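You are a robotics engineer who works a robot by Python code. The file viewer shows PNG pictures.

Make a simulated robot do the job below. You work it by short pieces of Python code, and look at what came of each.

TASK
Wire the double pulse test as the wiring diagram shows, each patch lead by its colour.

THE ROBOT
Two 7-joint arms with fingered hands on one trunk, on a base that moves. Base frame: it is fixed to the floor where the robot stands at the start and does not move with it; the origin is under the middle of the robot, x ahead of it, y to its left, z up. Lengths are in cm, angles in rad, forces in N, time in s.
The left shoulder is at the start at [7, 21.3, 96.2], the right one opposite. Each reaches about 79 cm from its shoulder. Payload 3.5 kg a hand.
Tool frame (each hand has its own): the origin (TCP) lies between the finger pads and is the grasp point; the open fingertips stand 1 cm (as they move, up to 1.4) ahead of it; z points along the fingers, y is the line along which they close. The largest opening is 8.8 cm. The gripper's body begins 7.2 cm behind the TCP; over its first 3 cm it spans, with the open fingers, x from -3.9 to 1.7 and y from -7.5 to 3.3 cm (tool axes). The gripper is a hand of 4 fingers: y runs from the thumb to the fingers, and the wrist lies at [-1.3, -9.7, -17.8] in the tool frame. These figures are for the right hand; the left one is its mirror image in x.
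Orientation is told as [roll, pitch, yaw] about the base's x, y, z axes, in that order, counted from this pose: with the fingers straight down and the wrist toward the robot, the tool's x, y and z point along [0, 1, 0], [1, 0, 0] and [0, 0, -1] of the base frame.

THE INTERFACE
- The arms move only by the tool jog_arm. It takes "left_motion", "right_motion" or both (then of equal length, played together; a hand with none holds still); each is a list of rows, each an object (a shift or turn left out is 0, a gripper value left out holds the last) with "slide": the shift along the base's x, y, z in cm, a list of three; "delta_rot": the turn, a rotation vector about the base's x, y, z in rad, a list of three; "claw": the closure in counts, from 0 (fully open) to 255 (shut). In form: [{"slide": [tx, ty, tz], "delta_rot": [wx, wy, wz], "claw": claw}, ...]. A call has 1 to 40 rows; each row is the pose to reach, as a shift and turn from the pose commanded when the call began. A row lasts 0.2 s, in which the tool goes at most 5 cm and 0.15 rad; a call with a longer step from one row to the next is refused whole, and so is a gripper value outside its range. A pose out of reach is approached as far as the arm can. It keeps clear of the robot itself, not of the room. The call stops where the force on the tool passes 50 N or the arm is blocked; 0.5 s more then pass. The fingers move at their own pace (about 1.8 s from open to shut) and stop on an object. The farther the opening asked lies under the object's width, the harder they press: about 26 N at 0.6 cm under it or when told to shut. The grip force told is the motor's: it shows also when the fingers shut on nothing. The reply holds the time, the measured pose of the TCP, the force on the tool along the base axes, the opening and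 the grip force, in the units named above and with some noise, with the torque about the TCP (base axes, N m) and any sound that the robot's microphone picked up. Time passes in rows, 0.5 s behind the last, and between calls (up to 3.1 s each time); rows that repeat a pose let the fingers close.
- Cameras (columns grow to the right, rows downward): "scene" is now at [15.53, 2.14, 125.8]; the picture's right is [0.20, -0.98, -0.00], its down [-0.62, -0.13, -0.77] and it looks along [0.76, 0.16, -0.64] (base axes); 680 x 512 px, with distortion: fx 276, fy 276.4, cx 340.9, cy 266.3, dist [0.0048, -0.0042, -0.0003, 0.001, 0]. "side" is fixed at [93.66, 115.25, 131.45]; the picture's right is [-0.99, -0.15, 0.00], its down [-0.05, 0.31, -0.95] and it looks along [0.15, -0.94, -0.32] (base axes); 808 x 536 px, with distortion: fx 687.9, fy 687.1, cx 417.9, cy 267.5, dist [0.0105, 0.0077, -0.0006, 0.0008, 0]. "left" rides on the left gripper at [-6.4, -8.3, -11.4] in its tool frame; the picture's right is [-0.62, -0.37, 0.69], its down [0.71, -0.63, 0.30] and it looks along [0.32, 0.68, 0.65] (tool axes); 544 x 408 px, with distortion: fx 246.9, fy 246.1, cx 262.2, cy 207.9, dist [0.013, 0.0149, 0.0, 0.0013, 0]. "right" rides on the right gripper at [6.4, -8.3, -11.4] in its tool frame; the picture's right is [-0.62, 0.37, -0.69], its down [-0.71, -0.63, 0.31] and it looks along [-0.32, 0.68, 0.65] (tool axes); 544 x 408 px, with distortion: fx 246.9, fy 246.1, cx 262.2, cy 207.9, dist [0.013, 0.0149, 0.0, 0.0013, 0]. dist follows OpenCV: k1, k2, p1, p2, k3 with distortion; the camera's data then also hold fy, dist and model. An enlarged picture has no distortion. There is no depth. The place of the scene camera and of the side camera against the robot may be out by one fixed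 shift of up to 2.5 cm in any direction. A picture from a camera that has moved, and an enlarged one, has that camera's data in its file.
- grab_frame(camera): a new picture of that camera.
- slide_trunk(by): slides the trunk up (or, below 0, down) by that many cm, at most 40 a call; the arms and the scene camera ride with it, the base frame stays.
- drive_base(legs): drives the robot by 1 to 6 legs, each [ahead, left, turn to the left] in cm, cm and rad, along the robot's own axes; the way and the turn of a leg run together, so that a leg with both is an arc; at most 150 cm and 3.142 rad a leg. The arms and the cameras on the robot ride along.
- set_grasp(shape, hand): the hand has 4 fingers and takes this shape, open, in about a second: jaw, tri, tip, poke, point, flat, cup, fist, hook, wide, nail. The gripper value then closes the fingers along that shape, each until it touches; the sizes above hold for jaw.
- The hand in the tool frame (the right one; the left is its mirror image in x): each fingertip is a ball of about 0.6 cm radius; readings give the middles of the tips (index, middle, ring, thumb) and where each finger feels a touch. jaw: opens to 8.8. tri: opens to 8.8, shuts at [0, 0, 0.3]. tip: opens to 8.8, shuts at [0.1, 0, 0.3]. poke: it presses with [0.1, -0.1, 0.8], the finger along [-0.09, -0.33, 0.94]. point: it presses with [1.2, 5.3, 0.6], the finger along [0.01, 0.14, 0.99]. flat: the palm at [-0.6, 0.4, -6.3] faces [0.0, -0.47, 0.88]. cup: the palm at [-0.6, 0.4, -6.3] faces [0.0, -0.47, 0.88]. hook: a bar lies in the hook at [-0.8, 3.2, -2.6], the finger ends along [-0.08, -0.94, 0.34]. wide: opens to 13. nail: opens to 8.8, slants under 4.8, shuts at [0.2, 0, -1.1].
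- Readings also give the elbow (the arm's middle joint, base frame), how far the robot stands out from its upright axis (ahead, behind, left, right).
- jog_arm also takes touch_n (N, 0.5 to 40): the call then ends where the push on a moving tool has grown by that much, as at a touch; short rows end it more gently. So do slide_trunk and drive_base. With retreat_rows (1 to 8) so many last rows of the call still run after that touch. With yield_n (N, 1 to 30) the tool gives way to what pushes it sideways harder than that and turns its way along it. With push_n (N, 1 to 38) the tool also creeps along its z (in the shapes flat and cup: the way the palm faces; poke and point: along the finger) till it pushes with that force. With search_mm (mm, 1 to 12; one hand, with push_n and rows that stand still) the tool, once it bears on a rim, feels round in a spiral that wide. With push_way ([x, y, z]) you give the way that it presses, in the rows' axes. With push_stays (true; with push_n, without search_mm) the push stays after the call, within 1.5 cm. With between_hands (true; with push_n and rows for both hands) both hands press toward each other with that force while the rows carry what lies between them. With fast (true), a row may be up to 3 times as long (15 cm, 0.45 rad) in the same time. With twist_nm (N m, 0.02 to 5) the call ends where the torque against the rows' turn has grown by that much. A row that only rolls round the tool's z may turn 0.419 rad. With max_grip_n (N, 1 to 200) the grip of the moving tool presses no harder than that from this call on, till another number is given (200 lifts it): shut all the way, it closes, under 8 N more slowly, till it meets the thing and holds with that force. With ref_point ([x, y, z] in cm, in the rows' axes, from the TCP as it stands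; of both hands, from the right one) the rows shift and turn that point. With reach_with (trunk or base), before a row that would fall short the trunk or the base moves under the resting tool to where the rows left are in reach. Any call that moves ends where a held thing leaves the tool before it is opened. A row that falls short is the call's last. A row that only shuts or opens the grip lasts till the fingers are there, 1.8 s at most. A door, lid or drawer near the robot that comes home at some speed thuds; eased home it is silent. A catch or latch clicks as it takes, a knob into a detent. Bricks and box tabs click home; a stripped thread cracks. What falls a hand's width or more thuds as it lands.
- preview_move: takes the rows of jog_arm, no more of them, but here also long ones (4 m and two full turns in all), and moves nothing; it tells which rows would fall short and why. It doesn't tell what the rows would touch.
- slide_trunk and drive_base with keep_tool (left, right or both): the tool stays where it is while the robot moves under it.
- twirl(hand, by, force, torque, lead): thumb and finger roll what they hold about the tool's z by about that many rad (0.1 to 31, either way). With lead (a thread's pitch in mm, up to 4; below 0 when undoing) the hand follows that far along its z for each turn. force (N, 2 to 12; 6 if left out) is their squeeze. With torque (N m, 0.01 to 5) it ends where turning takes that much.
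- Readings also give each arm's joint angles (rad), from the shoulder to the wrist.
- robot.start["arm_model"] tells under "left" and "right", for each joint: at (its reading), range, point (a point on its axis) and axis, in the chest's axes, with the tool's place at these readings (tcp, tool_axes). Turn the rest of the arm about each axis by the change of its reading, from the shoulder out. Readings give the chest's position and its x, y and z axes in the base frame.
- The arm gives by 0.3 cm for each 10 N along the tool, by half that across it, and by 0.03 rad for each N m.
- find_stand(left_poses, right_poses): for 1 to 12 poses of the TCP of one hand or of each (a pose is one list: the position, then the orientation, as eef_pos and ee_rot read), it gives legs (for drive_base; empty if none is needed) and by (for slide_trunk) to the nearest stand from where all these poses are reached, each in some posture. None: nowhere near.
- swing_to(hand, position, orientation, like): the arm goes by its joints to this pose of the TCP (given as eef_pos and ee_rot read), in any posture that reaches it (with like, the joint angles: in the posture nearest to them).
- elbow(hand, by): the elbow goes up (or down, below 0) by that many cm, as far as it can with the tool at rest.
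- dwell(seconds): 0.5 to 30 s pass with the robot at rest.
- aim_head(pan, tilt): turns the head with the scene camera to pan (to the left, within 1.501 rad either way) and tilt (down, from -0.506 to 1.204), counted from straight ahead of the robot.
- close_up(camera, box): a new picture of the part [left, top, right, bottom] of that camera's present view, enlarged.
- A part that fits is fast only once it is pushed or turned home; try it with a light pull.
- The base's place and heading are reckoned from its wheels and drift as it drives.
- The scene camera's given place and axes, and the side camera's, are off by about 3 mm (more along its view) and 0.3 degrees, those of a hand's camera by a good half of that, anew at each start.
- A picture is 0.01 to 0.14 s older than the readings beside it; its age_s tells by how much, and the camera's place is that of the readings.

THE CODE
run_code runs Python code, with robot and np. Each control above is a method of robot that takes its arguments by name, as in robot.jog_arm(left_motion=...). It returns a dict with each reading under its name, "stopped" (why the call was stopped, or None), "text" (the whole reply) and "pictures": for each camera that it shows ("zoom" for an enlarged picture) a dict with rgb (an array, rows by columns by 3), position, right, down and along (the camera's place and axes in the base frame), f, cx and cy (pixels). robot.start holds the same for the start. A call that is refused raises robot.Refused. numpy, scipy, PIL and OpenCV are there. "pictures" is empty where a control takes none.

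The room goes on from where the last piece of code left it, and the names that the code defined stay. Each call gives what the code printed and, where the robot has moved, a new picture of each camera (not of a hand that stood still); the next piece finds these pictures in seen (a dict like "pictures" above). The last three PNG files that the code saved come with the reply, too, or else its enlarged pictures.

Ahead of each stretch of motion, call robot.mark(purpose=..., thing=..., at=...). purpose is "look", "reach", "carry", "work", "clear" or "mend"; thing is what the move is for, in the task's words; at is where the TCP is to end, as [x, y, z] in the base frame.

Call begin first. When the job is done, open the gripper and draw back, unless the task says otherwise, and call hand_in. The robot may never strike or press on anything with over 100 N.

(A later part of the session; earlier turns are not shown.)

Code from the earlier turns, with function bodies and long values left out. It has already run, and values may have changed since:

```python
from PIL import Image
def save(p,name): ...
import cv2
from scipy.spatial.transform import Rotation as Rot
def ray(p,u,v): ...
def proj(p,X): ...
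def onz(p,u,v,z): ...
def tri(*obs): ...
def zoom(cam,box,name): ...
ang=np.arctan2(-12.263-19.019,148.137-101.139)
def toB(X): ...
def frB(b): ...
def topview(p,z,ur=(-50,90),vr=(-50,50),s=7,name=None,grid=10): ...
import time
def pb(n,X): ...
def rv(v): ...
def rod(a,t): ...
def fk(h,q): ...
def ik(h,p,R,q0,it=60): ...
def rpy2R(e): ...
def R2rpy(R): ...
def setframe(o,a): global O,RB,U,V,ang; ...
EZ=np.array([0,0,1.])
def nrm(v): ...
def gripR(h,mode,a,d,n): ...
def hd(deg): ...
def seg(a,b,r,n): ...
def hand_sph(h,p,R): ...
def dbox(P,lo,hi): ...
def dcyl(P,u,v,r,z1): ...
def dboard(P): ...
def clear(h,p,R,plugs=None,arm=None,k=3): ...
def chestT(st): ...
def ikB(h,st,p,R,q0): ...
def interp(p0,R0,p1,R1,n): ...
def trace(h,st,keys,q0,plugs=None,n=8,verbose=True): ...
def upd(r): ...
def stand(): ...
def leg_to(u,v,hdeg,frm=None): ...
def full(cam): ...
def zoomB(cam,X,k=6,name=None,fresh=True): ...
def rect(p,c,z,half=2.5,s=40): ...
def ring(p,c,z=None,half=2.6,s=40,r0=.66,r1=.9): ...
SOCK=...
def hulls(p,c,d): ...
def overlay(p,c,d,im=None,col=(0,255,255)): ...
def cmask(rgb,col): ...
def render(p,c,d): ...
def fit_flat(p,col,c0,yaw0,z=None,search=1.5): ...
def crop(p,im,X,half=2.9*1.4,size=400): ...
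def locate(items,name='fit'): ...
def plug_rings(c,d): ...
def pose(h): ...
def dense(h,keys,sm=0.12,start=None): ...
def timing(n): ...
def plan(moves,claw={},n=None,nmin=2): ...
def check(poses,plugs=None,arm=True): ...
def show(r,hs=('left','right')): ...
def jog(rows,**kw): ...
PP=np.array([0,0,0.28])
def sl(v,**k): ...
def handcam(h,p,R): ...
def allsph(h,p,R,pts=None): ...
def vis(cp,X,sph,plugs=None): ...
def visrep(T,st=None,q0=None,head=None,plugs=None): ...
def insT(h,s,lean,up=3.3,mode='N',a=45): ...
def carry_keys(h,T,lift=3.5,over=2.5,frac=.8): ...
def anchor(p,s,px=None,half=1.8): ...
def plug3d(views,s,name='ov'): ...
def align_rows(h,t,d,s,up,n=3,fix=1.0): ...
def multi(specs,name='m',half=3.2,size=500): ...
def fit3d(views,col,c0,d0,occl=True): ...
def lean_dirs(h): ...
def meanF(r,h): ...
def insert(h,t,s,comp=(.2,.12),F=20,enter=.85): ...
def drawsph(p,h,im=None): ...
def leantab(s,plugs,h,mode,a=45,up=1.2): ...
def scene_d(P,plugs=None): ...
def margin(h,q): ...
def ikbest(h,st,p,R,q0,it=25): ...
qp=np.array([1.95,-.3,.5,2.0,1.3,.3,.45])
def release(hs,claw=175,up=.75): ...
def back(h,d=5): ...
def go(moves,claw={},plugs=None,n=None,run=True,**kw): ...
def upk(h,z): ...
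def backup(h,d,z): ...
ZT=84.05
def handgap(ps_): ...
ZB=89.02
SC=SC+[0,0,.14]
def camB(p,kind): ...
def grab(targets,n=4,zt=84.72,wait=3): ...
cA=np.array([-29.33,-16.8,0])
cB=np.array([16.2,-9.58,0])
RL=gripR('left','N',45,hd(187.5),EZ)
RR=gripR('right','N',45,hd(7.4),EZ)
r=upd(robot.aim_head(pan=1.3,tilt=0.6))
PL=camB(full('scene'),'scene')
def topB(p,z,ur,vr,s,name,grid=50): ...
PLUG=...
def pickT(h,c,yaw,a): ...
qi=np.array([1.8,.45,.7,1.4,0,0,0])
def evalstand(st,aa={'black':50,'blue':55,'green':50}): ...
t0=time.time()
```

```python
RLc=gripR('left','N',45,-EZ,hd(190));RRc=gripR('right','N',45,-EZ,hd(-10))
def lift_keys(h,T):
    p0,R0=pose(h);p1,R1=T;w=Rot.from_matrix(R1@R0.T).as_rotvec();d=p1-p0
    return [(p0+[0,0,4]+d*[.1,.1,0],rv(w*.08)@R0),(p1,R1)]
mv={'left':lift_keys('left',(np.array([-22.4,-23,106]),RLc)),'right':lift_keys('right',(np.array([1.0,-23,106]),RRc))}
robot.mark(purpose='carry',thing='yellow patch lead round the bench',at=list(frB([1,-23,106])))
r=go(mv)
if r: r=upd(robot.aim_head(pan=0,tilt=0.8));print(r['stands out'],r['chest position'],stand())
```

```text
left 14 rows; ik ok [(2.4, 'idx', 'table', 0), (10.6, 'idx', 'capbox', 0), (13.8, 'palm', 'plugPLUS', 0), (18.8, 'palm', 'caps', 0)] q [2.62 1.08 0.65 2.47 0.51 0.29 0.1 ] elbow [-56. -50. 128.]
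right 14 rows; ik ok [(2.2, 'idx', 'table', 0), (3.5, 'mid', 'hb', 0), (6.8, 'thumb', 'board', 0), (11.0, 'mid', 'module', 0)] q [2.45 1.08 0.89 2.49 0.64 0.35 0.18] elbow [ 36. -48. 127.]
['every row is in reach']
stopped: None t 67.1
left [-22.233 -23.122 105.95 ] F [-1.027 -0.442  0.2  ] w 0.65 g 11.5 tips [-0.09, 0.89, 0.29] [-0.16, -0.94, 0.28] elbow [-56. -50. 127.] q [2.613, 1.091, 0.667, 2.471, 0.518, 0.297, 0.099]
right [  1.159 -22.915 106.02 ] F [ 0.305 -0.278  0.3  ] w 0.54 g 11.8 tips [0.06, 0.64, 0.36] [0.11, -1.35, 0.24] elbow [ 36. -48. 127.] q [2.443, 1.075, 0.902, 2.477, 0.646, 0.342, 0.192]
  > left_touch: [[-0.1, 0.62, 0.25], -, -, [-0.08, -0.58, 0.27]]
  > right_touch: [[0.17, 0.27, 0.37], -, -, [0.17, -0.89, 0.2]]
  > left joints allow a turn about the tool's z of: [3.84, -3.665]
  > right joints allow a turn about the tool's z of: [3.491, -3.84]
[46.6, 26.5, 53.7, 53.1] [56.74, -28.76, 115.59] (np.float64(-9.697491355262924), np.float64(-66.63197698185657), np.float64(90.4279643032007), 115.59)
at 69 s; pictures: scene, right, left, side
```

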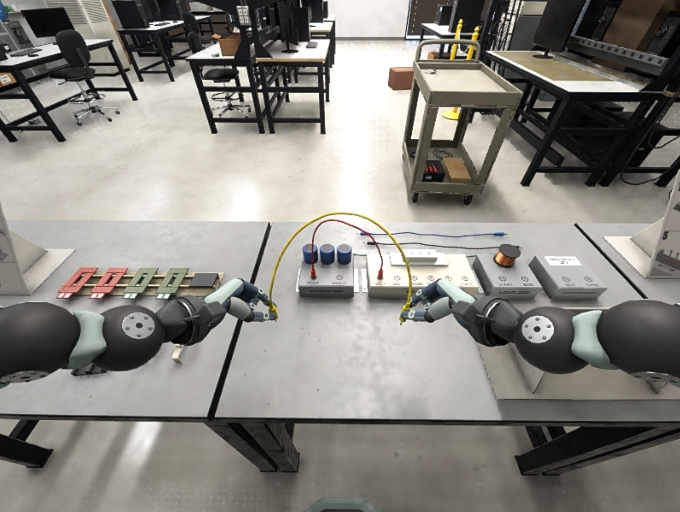

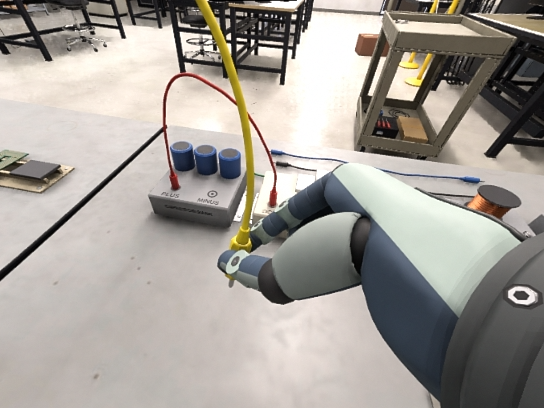

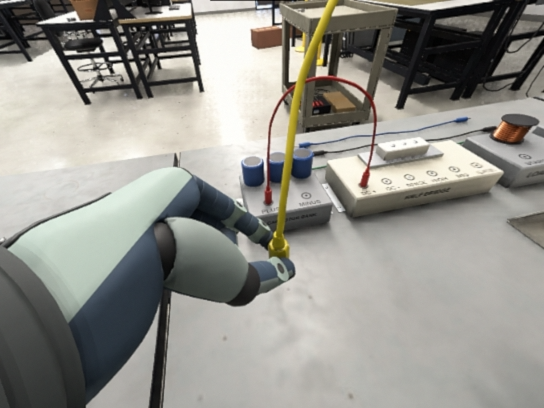

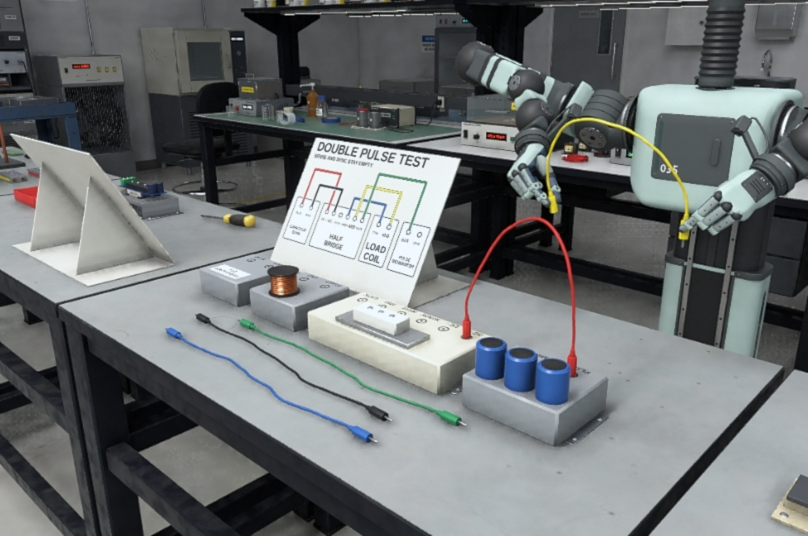

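```python
def route(pts):
    s=stand()[:3];L=[]
    for p_ in pts: L.append(leg_to(*p_,frm=s));s=p_
    return L
L=route([(-55,-85,180),(-148,-85,180),(-200,-33,90),(-200,33,90),(-184.8,69.8,45)]);print(L)
robot.mark(purpose='carry',thing='yellow patch lead round the bench',at=list(frB([18.5,24,106])))
r=upd(robot.drive_base(legs=L));show(r);print(stand())
```

```text
[[21.32, 49.88, 1.5633], [93.0, 0.0, 0.0], [81.68, 0.0, -1.5708], [66.0, 0.0, 0.0], [40.86, 0.04, -0.7854]]
stopped: None t 89.6
left [-154.73   105.502  106.08 ] F [-0.166  0.25  -0.2  ] w 0.8 g 11.9 tips [-0.09, 0.89, 0.29] [0.0, -0.94, 0.2] elbow [-198.  114.  127.] q [2.616, 1.091, 0.668, 2.473, 0.52, 0.297, 0.103]
right [-139.403   88.191  106.21 ] F [ 0.306  0.443 -0.1  ] w 0.6 g 11.9 tips [0.07, 0.72, 0.43] [0.05, -1.09, 0.26] elbow [-135.   45.  127.] q [2.447, 1.077, 0.902, 2.478, 0.648, 0.342, 0.192]
  > left_touch: [[-0.02, 0.65, 0.3], -, -, [0.05, -0.68, 0.28]]
  > right_touch: [[0.14, 0.48, 0.42], -, -, [0.11, -0.7, 0.2]]
  > cut short: leg 1, 3
(np.float64(-179.18385498171838), np.float64(67.36476605572966), np.float64(41.55466437854148), 115.66)
at 90 s; pictures: scene, right, left, side
```

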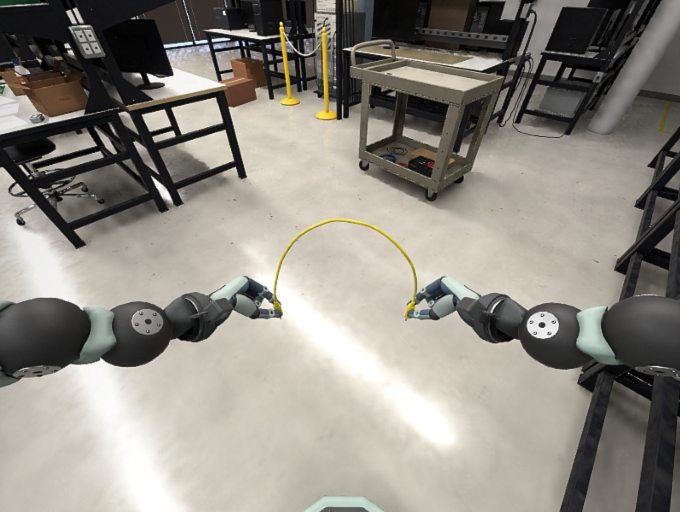

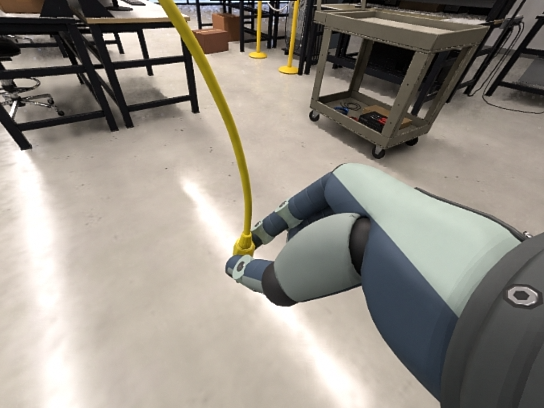

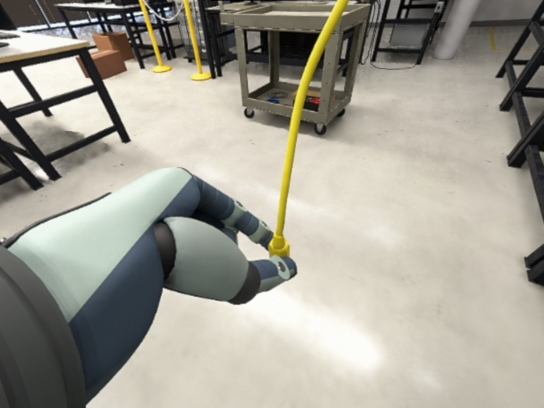

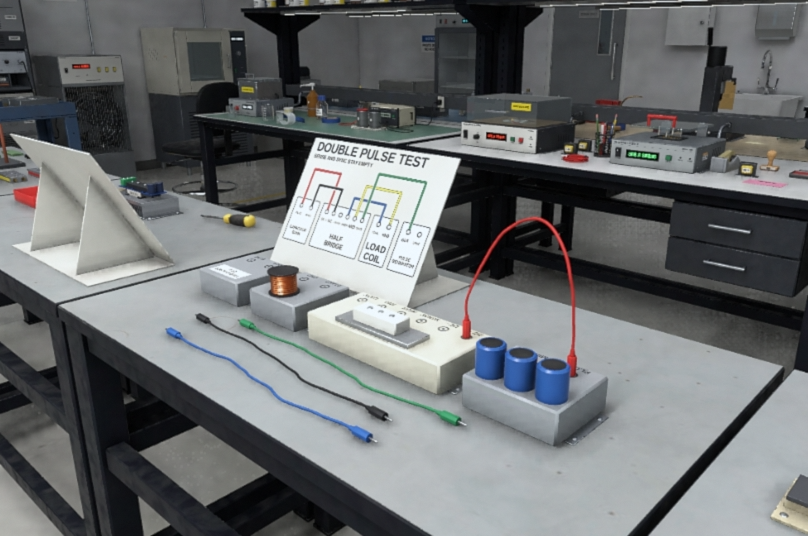

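```python
PM=camB(full('scene'),'scene');topB(PM,0,(-180,200),(-20,260),2.6,'floor',grid=20)
```

```text
at 90 s; pictures: floor.png
```

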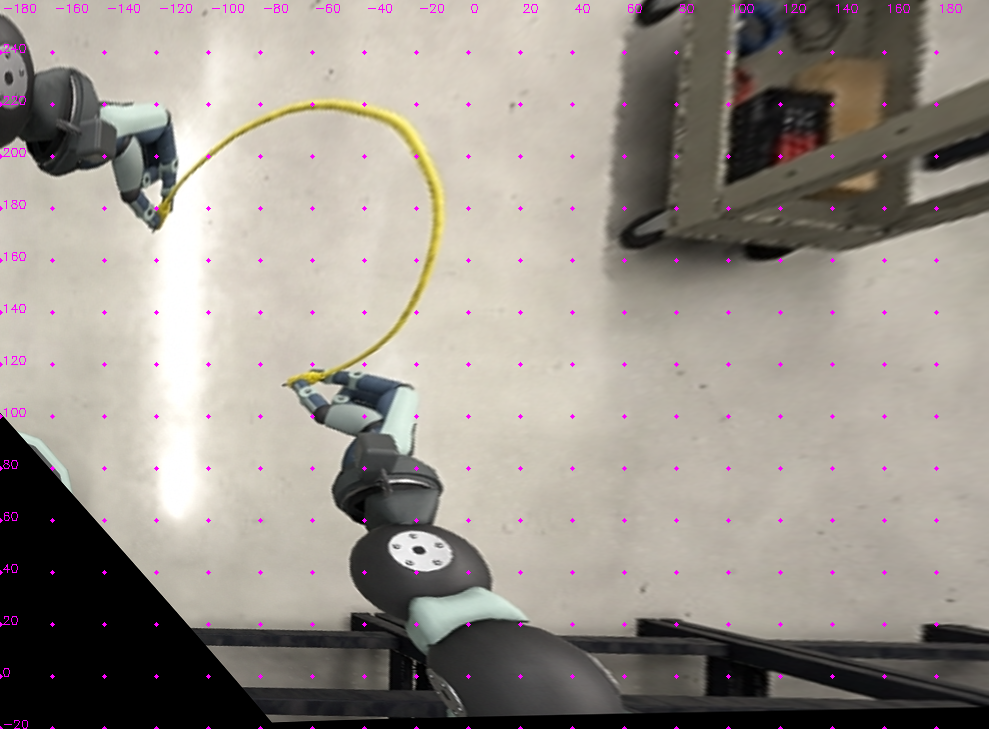

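```python
def reframe(b_true,b_seen,dth):
    "the bench point b_true is seen at b_seen in the present frame, and the bench is turned by dth"
    X=frB([b_seen[0],b_seen[1],0]);a=ang+dth;Rn=rv([0,0,a]);setframe(X-Rn@np.array([b_true[0],b_true[1],0]),a)
reframe((-44.5,31),(-45,24),np.radians(-1.2));print(stand())
L=route([(-140,90,0),(-15,92,0),(21,70,-90)]);print(L)
robot.mark(purpose='carry',thing='yellow patch lead round the bench',at=list(frB([9,26,106])))
r=upd(robot.drive_base(legs=L));show(r);print(stand())
```

```text
(np.float64(-179.56258938379457), np.float64(71.54512081332953), np.float64(42.754664378541484), 115.66)
[[44.6, 2.83, -0.7462], [125.0, 2.0, 0.0], [45.55, 11.0, -1.5708]]
stopped: None t 104.3
left [ 28.632  23.035 106.09 ] F [0.322 0.589 0.   ] w 0.83 g 11.4 tips [-0.22, 0.87, 0.22] [-0.05, -0.78, 0.22] elbow [ 64.  48. 128.] q [2.615, 1.089, 0.668, 2.471, 0.518, 0.297, 0.101]
right [  5.311  23.916 106.19 ] F [0.34  1.088 0.9  ] w 0.61 g 11.7 tips [0.14, 0.67, 0.4] [0.09, -1.12, 0.19] elbow [-29.  50. 127.] q [2.447, 1.077, 0.902, 2.478, 0.648, 0.342, 0.194]
  > left_touch: [[-0.26, 0.81, 0.29], -, -, [-0.29, -0.42, 0.2]]
  > right_touch: [[0.12, 0.36, 0.35], -, -, [0.16, -0.78, 0.24]]
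  > cut short: leg 3
(np.float64(18.413212925298268), np.float64(67.06491991705487), np.float64(-91.89041747720196), 115.46)
at 104 s; pictures: scene, right, left, side
```

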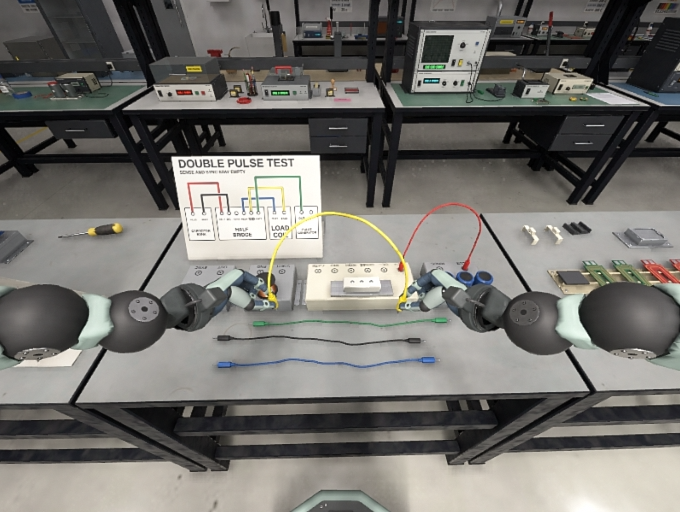

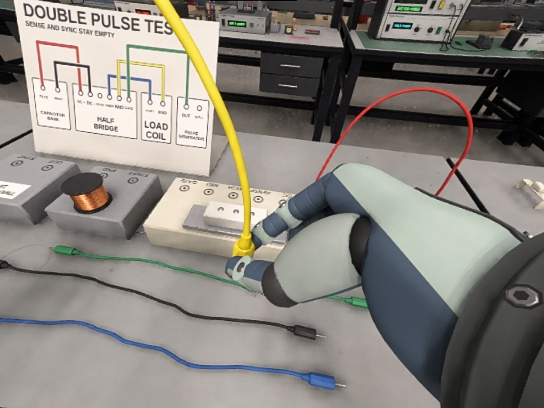

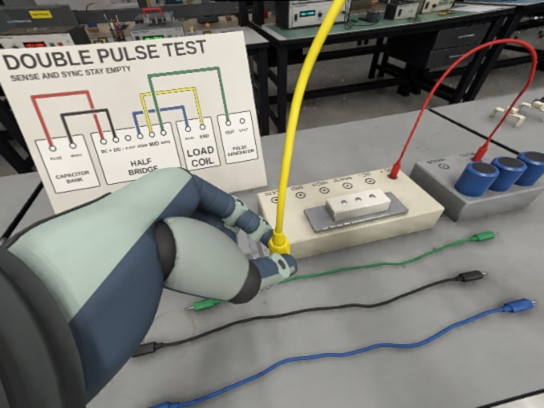

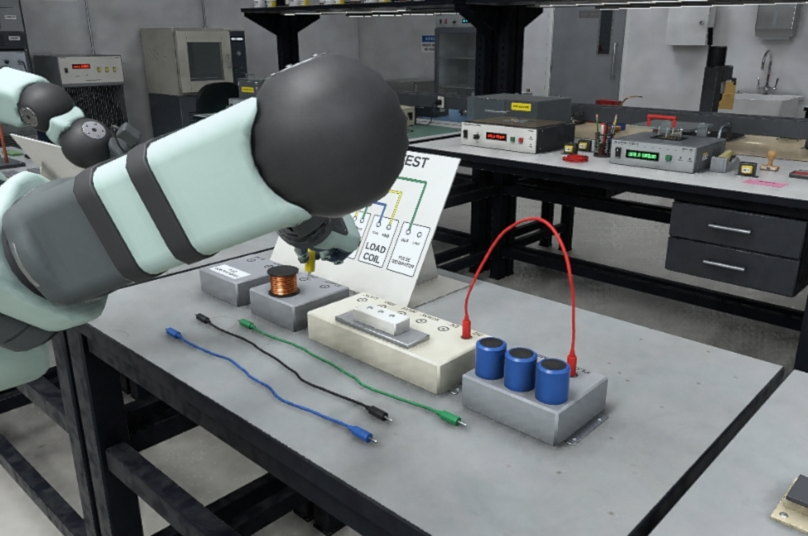

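```python
pr_=camB(full('right'),'right');a=onz(pr_,185,189,ZB);b=onz(pr_,15,167,ZB);print(a,b)
reframe((SOCK['GATE'],0),a,np.arctan2(*(b-a)[[1,0]]))
def localise(spec,apply=True,half=2.4,smin=.7):
    global SC
    M={}
    for cam,names in spec.items():
        full(cam)
        for n in names:
            q=zoomB(cam,[SOCK[n],0,ZB],fresh=False);X,sc,im=ring(q,[SOCK[n],0],half=half)
            if sc>smin: M[cam,n]=(X,q['position']);print('  ',cam,n,(X-[SOCK[n],0,0])[:2],round(sc,2))
    if not apply: return M
    H=[(SOCK[n],X) for (c,n),(X,_) in M.items() if c in('left','right')];Sn=[(SOCK[n],X) for (c,n),(X,_) in M.items() if c=='scene']
    def line(L): u=np.array([l[0] for l in L]);X=np.array([l[1] for l in L]);return u.mean(),X.mean(0),np.polyfit(u,X[:,1],1)[0]
    u0,X0,th=line(H)
    if len(Sn)>2: us,Xs,ths=line(Sn);print('slopes',th,ths);th=(th+ths)/2;SC=SC-(Xs-(X0+(us-u0)*np.array([1,th,0])))
    reframe((u0,0),X0,th);print('stand',np.round(stand(),2),'SC',SC)
localise({'right':['HIGH','MID','GATE','START','END','OUT','SYNC'],'left':['MINUS','DC-','SENSE','HIGH','MID','GATE'],'scene':['DC-','SENSE','HIGH','MID','GATE','START','SYNC']},half=3.2)
zoomB('scene',[43,-17,99],4,'a')
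```

```text
[21.861  0.161 89.02 ] [54.402  0.633 89.02 ]
   right HIGH [0.281 0.003] 0.96
   right MID [ 0.275 -0.122] 0.96
   right GATE [ 0.265 -0.257] 0.96
   right START [ 0.231 -0.562] 0.95
   right OUT [ 0.135 -1.056] 0.97
   right SYNC [ 0.097 -1.243] 0.97
   left MINUS [0.468 0.832] 0.98
   left DC- [0.358 0.388] 0.98
   left SENSE [0.318 0.253] 0.97
   left HIGH [0.28  0.114] 0.97
   left MID [ 0.248 -0.014] 0.97
   left GATE [ 0.215 -0.16 ] 0.71
   scene DC- [-0.763  0.532] 0.97
   scene SENSE [-0.756  0.394] 0.97
   scene HIGH [-0.754  0.266] 0.98
   scene MID [-0.762  0.12 ] 0.98
   scene GATE [-0.765 -0.029] 0.98
   scene START [-0.807 -0.357] 0.97
   scene SYNC [-0.91  -1.077] 0.97
slopes -0.031136593728112588 -0.03123916624350828
stand [ 18.31  67.04 -90.93 115.46] SC [ 0.503 -0.859  0.14 ]
at 105 s; pictures: a.png
```

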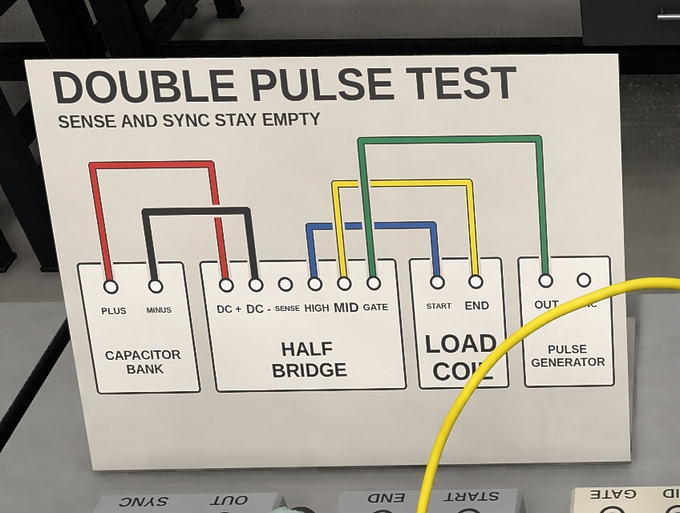

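```python
it=[]
for col,(A_,ya,B_,yb) in PLUG.items(): it+=[('scene',col,A_,ya),('scene',col,B_,yb)]
o=locate(it)
o2=locate([('left',col,PLUG[col][0],180) for col in PLUG]+[('right','green',PLUG['green'][2],0),('side','blue',PLUG['blue'][0],180),('side','blue',PLUG['blue'][2],0)],name='fit2')
full('side');full('scene')
for lr,ll in[(180,0),(195,-10),(165,15),(165,0)]:
    print(lr,ll);visrep({'right':insT('right','MID',lr,4),'left':insT('left','END',ll,4)})
```

```text
scene black [-0.576 19.618 84.65 ] 178.7 0.64
scene black [45.656 17.936 84.65 ] -3.3 0.94
scene blue [-2.716 24.541 84.65 ] 180.0 0.88
scene blue [43.656 24.631 84.65 ] -0.2 0.87
scene green [-8.512 13.996 84.65 ] 180.3 0.88
scene green [37.845 14.009 84.65 ] 0.4 0.88
left black [-0.408 19.522 84.65 ] 180.2 0.99
left blue [-2.624 24.366 84.65 ] 180.2 0.84
left green [-8.307 13.9   84.65 ] 180.1 0.89
right green [37.797 13.981 84.65 ] -0.3 0.93
side blue [-2.711 24.578 84.65 ] 180.0 0.8
side blue [43.778 24.719 84.65 ] -0.5 0.8
180 0
  right True [(3.1, 'thumb', 'module'), (3.7, 'ring', 'hb'), (8.6, 'ring', 'table')]
  left True [(3.2, 'thumb', 'coil'), (3.7, 'ring', 'coilbox'), (4.4, 'ring', 'pg')]
   pin of right {'side': (1.0,), 'scene': (0.6,), 'right': (-0.7, (246, 280)), 'left': (1.9, (490, 195))}
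   pin of left {'side': (1.0,), 'scene': (1.0,), 'right': (1.9, (34, 198)), 'left': (-0.7, (279, 278))}
195 -10
  right True [(3.3, 'thumb', 'module'), (3.7, 'ring', 'hb'), (7.3, 'flange', 'plugDC+')]
  left True [(3.6, 'thumb', 'coil'), (3.7, 'ring', 'coilbox'), (4.7, 'ring', 'pg')]
   pin of right {'side': (1.0,), 'scene': (0.8,), 'right': (-0.7, (246, 280)), 'left': (1.9, (451, 175))}
   pin of left {'side': (0.1,), 'scene': (1.1,), 'right': (2.0, (91, 169)), 'left': (-0.7, (279, 278))}
165 15
  right True [(3.0, 'thumb', 'module'), (3.7, 'ring', 'hb'), (8.6, 'ring', 'table')]
  left True [(2.7, 'thumb', 'coil'), (3.9, 'ring', 'coilbox'), (4.2, 'ring', 'pg')]
   pin of right {'side': (1.0,), 'scene': (0.4,), 'right': (-0.7, (246, 280)), 'left': (1.7, (555, 241))}
   pin of left {'side': (1.3,), 'scene': (0.9,), 'right': (1.7, (-31, 245)), 'left': (-0.7, (279, 278))}
165 0
  right True [(3.0, 'thumb', 'module'), (3.7, 'ring', 'hb'), (8.6, 'ring', 'table')]
  left True [(3.2, 'thumb', 'coil'), (3.7, 'ring', 'coilbox'), (4.4, 'ring', 'pg')]
   pin of right {'side': (1.0,), 'scene': (0.4,), 'right': (-0.7, (246, 280)), 'left': (1.8, (490, 195))}
   pin of left {'side': (1.3,), 'scene': (1.0,), 'right': (1.8, (-31, 245)), 'left': (-0.7, (279, 278))}
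at 105 s; pictures: fit.png, fit2.png
```

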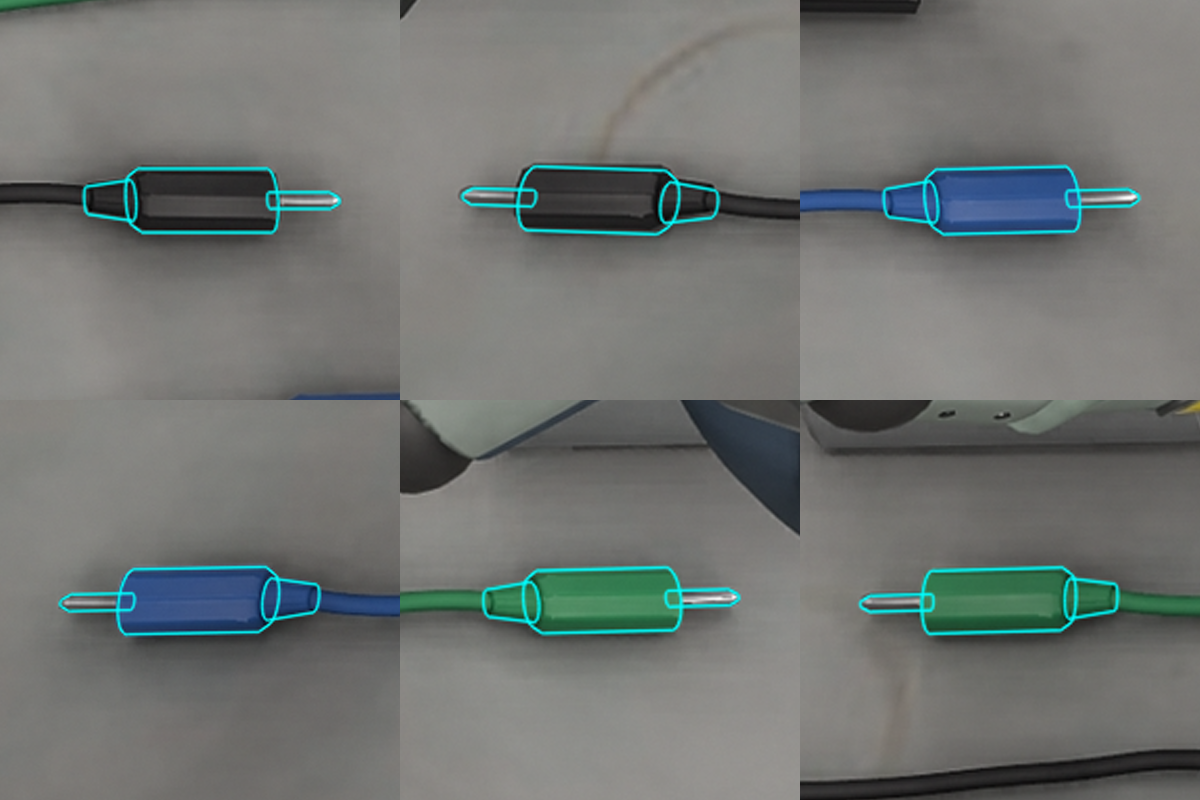

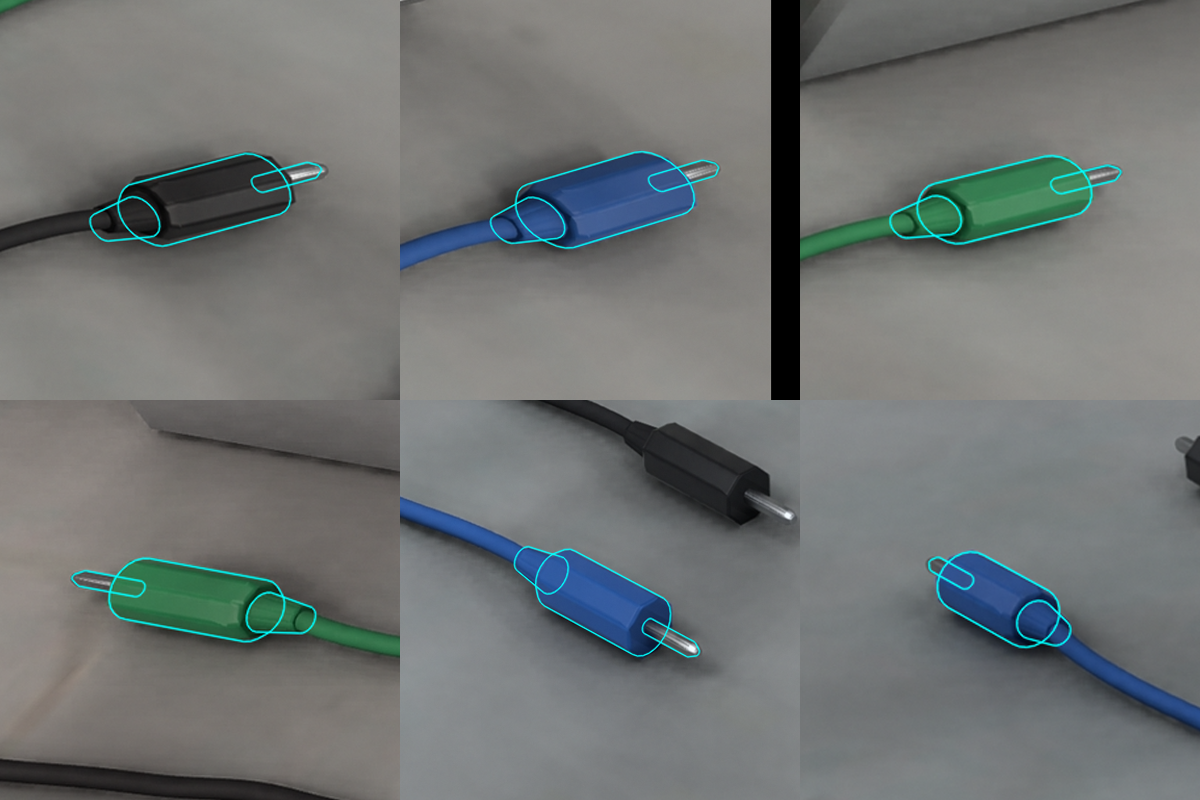

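```python
PLUG={'black':((-0.55,19.58),179.5,(45.75,17.92),-2.5),'blue':((-2.72,24.5),180,(43.75,24.65),0),'green':((-8.48,13.97),180,(37.85,14.0),0)}
TRr=insT('right','MID',190,4.2);TL=insT('left','END',-5,4.2)
def via(h,T,over=4,f=.8):
    p0,R0=pose(h);p1,R1=T;return [(p0+(p1-p0)*[f,f,0]+[0,0,p1[2]+over-p0[2]],R1),T]
robot.mark(purpose='carry',thing='yellow patch lead to MID and END',at=list(frB(TRr[0])))
r=go({'right':via('right',TRr),'left':via('left',TL)},n=11)
def X_(s,z=2.6): return [SOCK[s],0,ZB+z]
T=multi([('scene',X_('MID'),8),('left',X_('MID'),4.2),('scene',X_('END'),8),('right',X_('END'),4.2)],half=3.6)
```

```text
right 11 rows; ik ok [(3.2, 'thumb', 'module', 9), (3.9, 'ring', 'hb', 10), (8.0, 'flange', 'plugDC+', 10), (8.8, 'ring', 'table', 10)] q [ 1.66  0.28  0.96  1.01  0.07 -0.33 -0.3 ] elbow [ -9.  31. 117.]
left 11 rows; ik ok [(2.8, 'thumb', 'coil', 8), (3.9, 'ring', 'coilbox', 10), (4.7, 'ring', 'pg', 10), (8.8, 'ring', 'table', 10)] q [ 1.74  0.69  0.76  1.04 -0.12 -0.56 -0.35] elbow [ 56.  35. 117.]
['every row is in reach']
stopped: None t 108.2
right [18.363 -0.068 93.43 ] F [ 0.662  0.107 -0.2  ] w 0.5 g 11.9 tips [0.33, 0.67, 0.35] [0.3, -0.99, 0.13] elbow [ -9.  32. 117.] q [1.679, 0.262, 0.934, 1.014, 0.042, -0.325, -0.274]
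left [39.662 -0.335 93.18 ] F [-0.601 -1.048 -0.6  ] w 0.69 g 11.2 tips [-0.08, 0.88, 0.35] [0.03, -0.9, 0.29] elbow [ 56.  35. 118.] q [1.749, 0.703, 0.737, 1.049, -0.14, -0.553, -0.333]
  > left_touch: [[-0.16, 0.61, 0.29], -, -, [-0.02, -0.5, 0.2]]
  > right_touch: [[0.25, 0.46, 0.39], -, -, [0.3, -0.75, 0.22]]
  > left joints allow a turn about the tool's z of: [0.524, -1.396]
  > right joints allow a turn about the tool's z of: [1.047, -0.698]
at 109 s; pictures: scene, right, left, side, m.png
```

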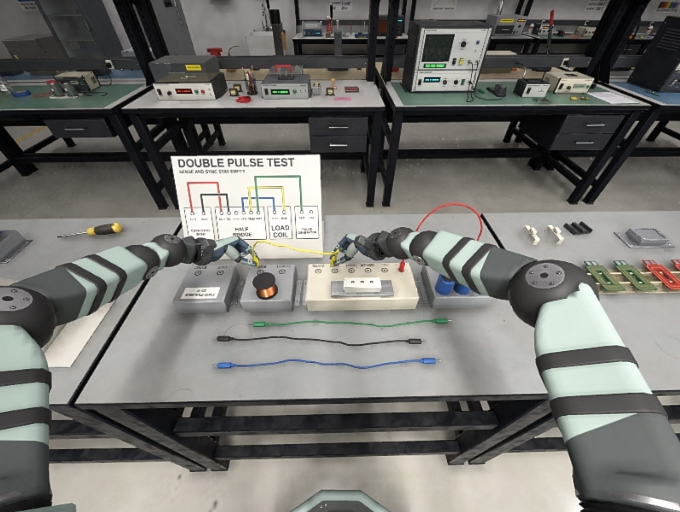

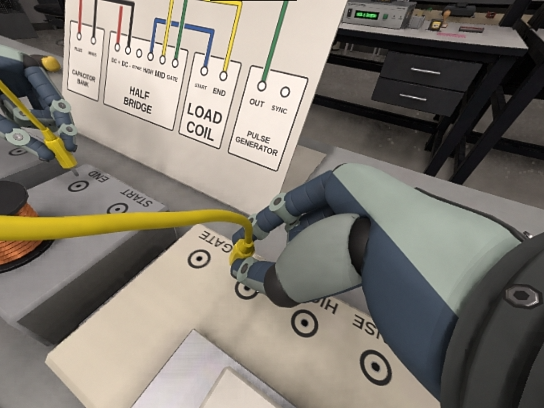

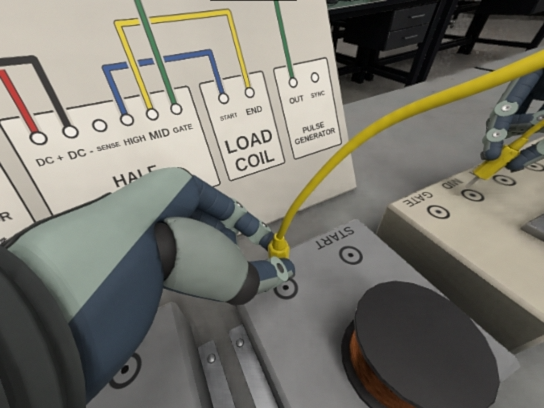

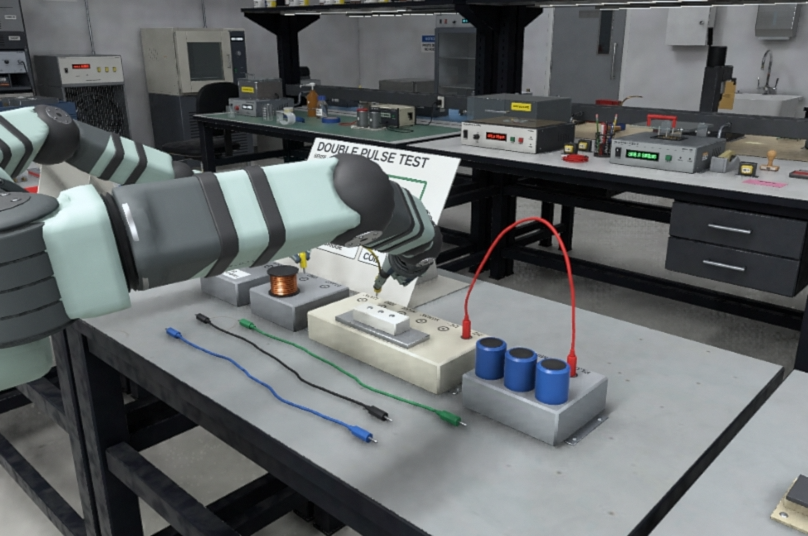

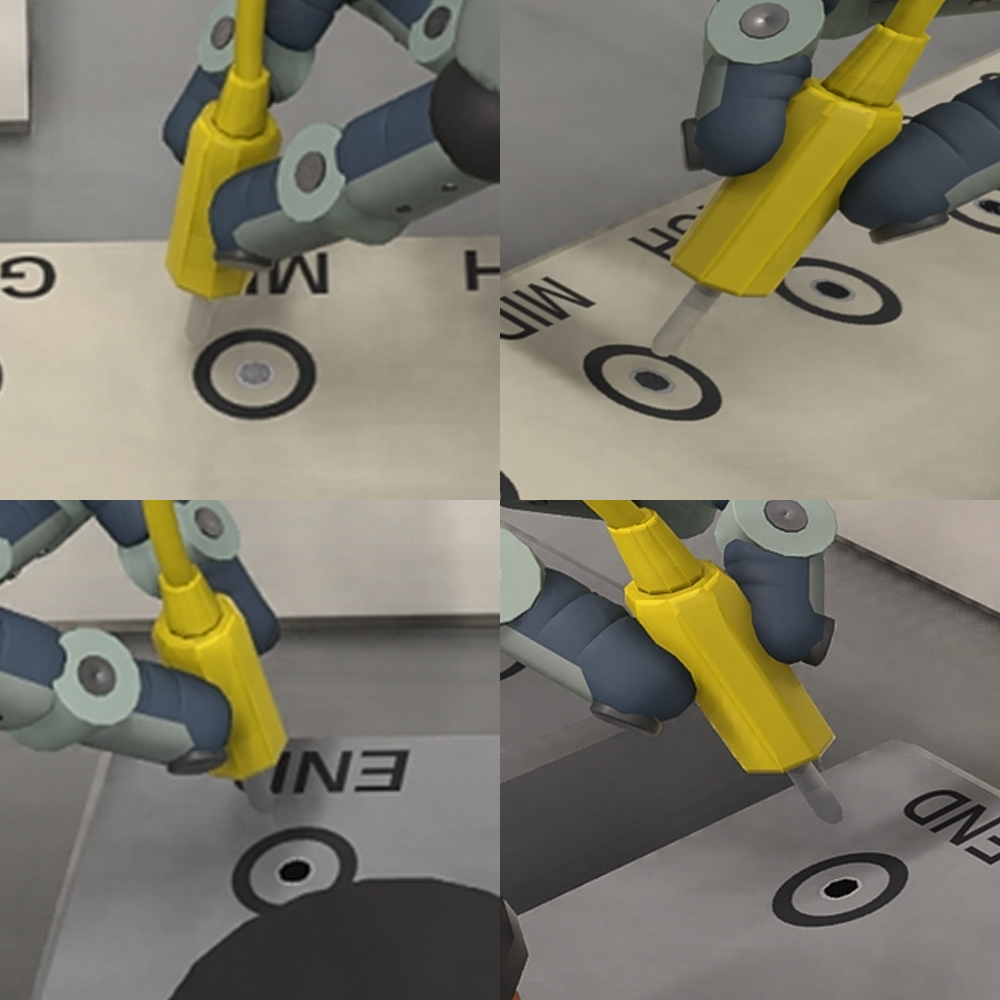

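```python
tR,dR,i1=plug3d([(anchor(T[0],'MID',(255,374)),(193,340),(249,77)),(anchor(T[1],'MID',(152,381)),(158,352),(401,35))],'MID')
tL,dL,i2=plug3d([(anchor(T[2],'END',(294,371)),(268,312),(181,82)),(anchor(T[3],'END',(341,388)),(336,320),(128,22))],'END')
def sideov(t,d,s):
    p=zoomB('side',X_(s),9);return crop(p,overlay(p,t-d*2.8,d),t-d*2)
Image.fromarray(np.vstack([np.hstack(i1+[sideov(tR,dR,'MID')]),np.hstack(i2+[sideov(tL,dL,'END')])])).save('ov.png')
def inhand(h,t,d): p_,R_=pose(h);print(h,'tip in tool',R_.T@(t-p_),'dir in tool',R_.T@d,'a',np.degrees(np.arcsin((R_.T@d)[2])).round(1))
inhand('right',tR,dR);inhand('left',tL,dL)
```

```text
hole scene [-0.029  0.018  0.   ]
   hole left [-0.083 -0.083  0.   ]
MID tip - hole [0.891 0.151 0.956] dir [ 0.178  0.027 -0.984] res 0.063
   hole scene [-0.084 -0.032  0.   ]
   hole right [-0.026 -0.108  0.   ]
END tip - hole [ 0.298 -0.478  0.792] dir [-0.015 -0.074 -0.997] res 0.046
right tip in tool [-1.692 -0.037  3.193] dir in tool [-0.568  0.003  0.823] a 55.4
left tip in tool [2.335 0.153 2.429] dir in tool [0.7   0.076 0.71 ] a 45.3
at 112 s; pictures: ov.png
```

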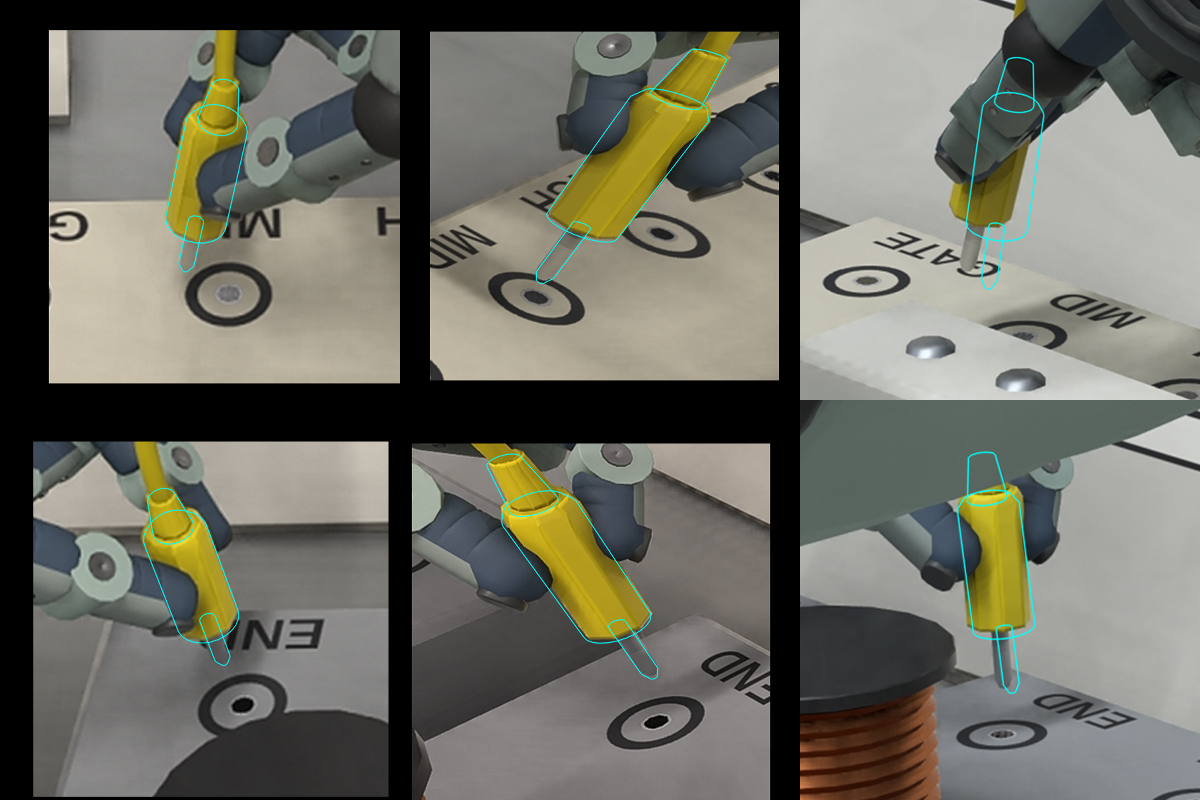

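```python
def multi(specs,name='m',half=3.4,size=500,cols=None):
    T=[]
    for cam,X,k in specs:
        X=np.array(X,float);p=zoomB(cam,X,k);u,v=proj(p,X);kk=size/2/(half*p['f']/((X-p['position'])@p['along']))
        M=np.array([[kk,0,size/2-u*kk],[0,kk,size/2-v*kk]]);q=dict(p);q['rgb']=cv2.warpAffine(p['rgb'],M,(size,size),flags=cv2.INTER_CUBIC)
        q['f']=p['f']*kk;q['cx']=p['cx']*kk+M[0,2];q['cy']=p['cy']*kk+M[1,2];T.append(q)
    ims=[t['rgb'] for t in T];cols=cols or (3 if len(ims)%3==0 else 2)
    while len(ims)%cols and len(ims)>cols: ims.append(ims[0]*0)
    Image.fromarray(np.vstack([np.hstack(ims[i:i+cols]) for i in range(0,len(ims),cols)])).save(name+'.png');return T
T=multi([('scene',X_('MID',3),8),('left',X_('MID',3),4.2),('side',X_('MID',3),9),('scene',X_('END',3),8),('right',X_('END',3),4.2),('side',X_('END',3),9)],half=3.6)
```

```text
at 112 s; pictures: m.png
```

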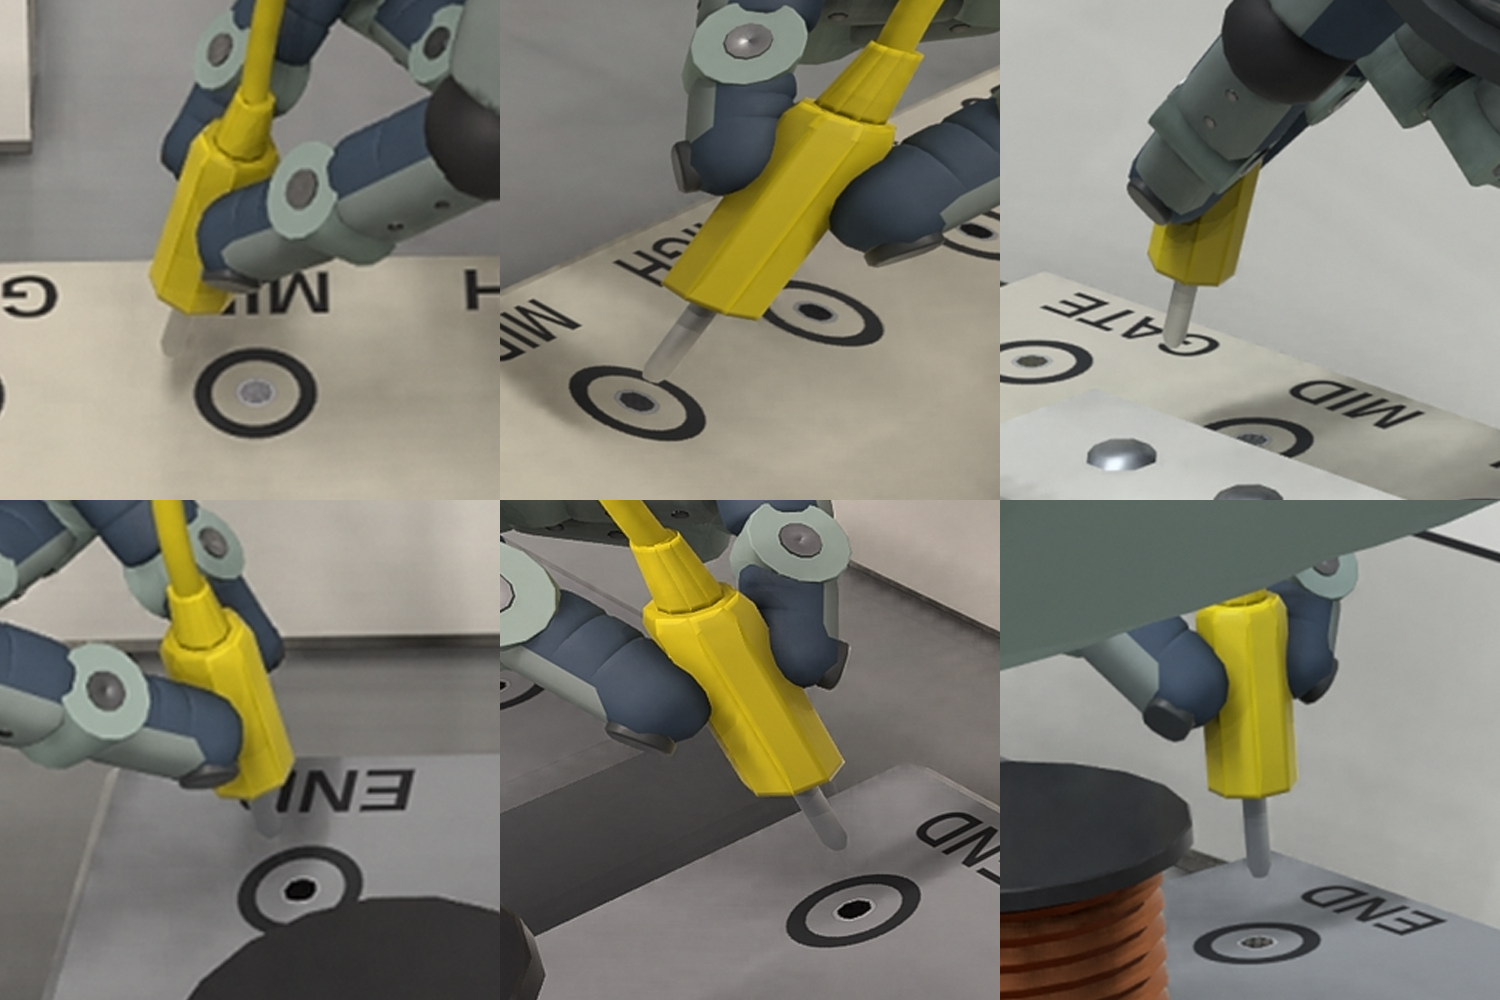

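```python
tR,dR,i1=plug3d([(anchor(T[0],'MID',(255,393)),(168,353),(252,100)),(anchor(T[1],'MID',(137,401)),(150,377),(398,51)),(anchor(T[2],'MID',(252,440)),(173,345),None)],'MID')
tL,dL,i2=plug3d([(anchor(T[3],'END',(300,389)),(273,333),(191,95)),(anchor(T[4],'END',(353,409)),(340,346),(154,40)),(anchor(T[5],'END',(257,442)),(260,375),None)],'END')
inhand('right',tR,dR);inhand('left',tL,dL)
robot.mark(purpose='carry',thing='yellow plugs into MID and END',at=list(frB([SOCK['MID'],0,ZB+3.6])))
r=jog({'right_motion':align_rows('right',tR,dR,'MID',.4,n=5),'left_motion':align_rows('left',tL,dL,'END',.4,n=5)})
time.sleep(3.5)
def six(sr,sl_,z=2.6): return multi([('scene',X_(sr,z),8),('left',X_(sr,z),4.2),('side',X_(sr,z),9),('scene',X_(sl_,z),8),('right',X_(sl_,z),4.2),('side',X_(sl_,z),9)],half=3.4)
T=six('MID','END')
```

```text
hole scene [-0.024  0.012  0.   ]
   hole left [-0.099 -0.102  0.   ]
   hole side [ 0.12  -0.085  0.   ]
MID tip - hole [1.262 0.346 1.202] dir [ 0.257  0.043 -0.965] res 0.016
   hole scene [-0.08  -0.056  0.   ]
   hole right [ 0.004 -0.109  0.   ]
   hole side [ 0.19  -0.078  0.   ]
END tip - hole [ 0.286 -0.358  0.815] dir [-0.011 -0.023 -1.   ] res 0.044
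right tip in tool [-1.235 -0.164  3.301] dir in tool [-0.498  0.001  0.867] a 60.1
left tip in tool [2.303 0.034 2.428] dir in tool [0.701 0.025 0.712] a 45.4
stopped: None t 113.4
right [18.055 -0.376 92.82 ] F [-0.341  0.987 -0.3  ] w 0.44 g 11.7 tips [0.03, 0.81, 0.35] [0.3, -0.99, 0.13] elbow [ -6.  31. 120.] q [1.794, 0.152, 0.819, 1.03, 0.201, -0.262, -0.3]
left [39.344  0.175 92.77 ] F [ 1.441  0.052 -0.4  ] w 0.7 g 11.9 tips [-0.08, 0.88, 0.35] [0.0, -0.83, 0.2] elbow [ 56.  35. 118.] q [1.761, 0.698, 0.726, 1.065, -0.127, -0.553, -0.332]
  > left_touch: [[-0.1, 0.74, 0.35], -, -, [-0.05, -0.46, 0.25]]
  > right_touch: [[0.08, 0.54, 0.41], -, -, [0.14, -0.58, 0.24]]
  > left joints allow a turn about the tool's z of: [0.524, -1.396]
  > right joints allow a turn about the tool's z of: [0.873, -0.698]
at 115 s; pictures: scene, right, left, side, m.png
```

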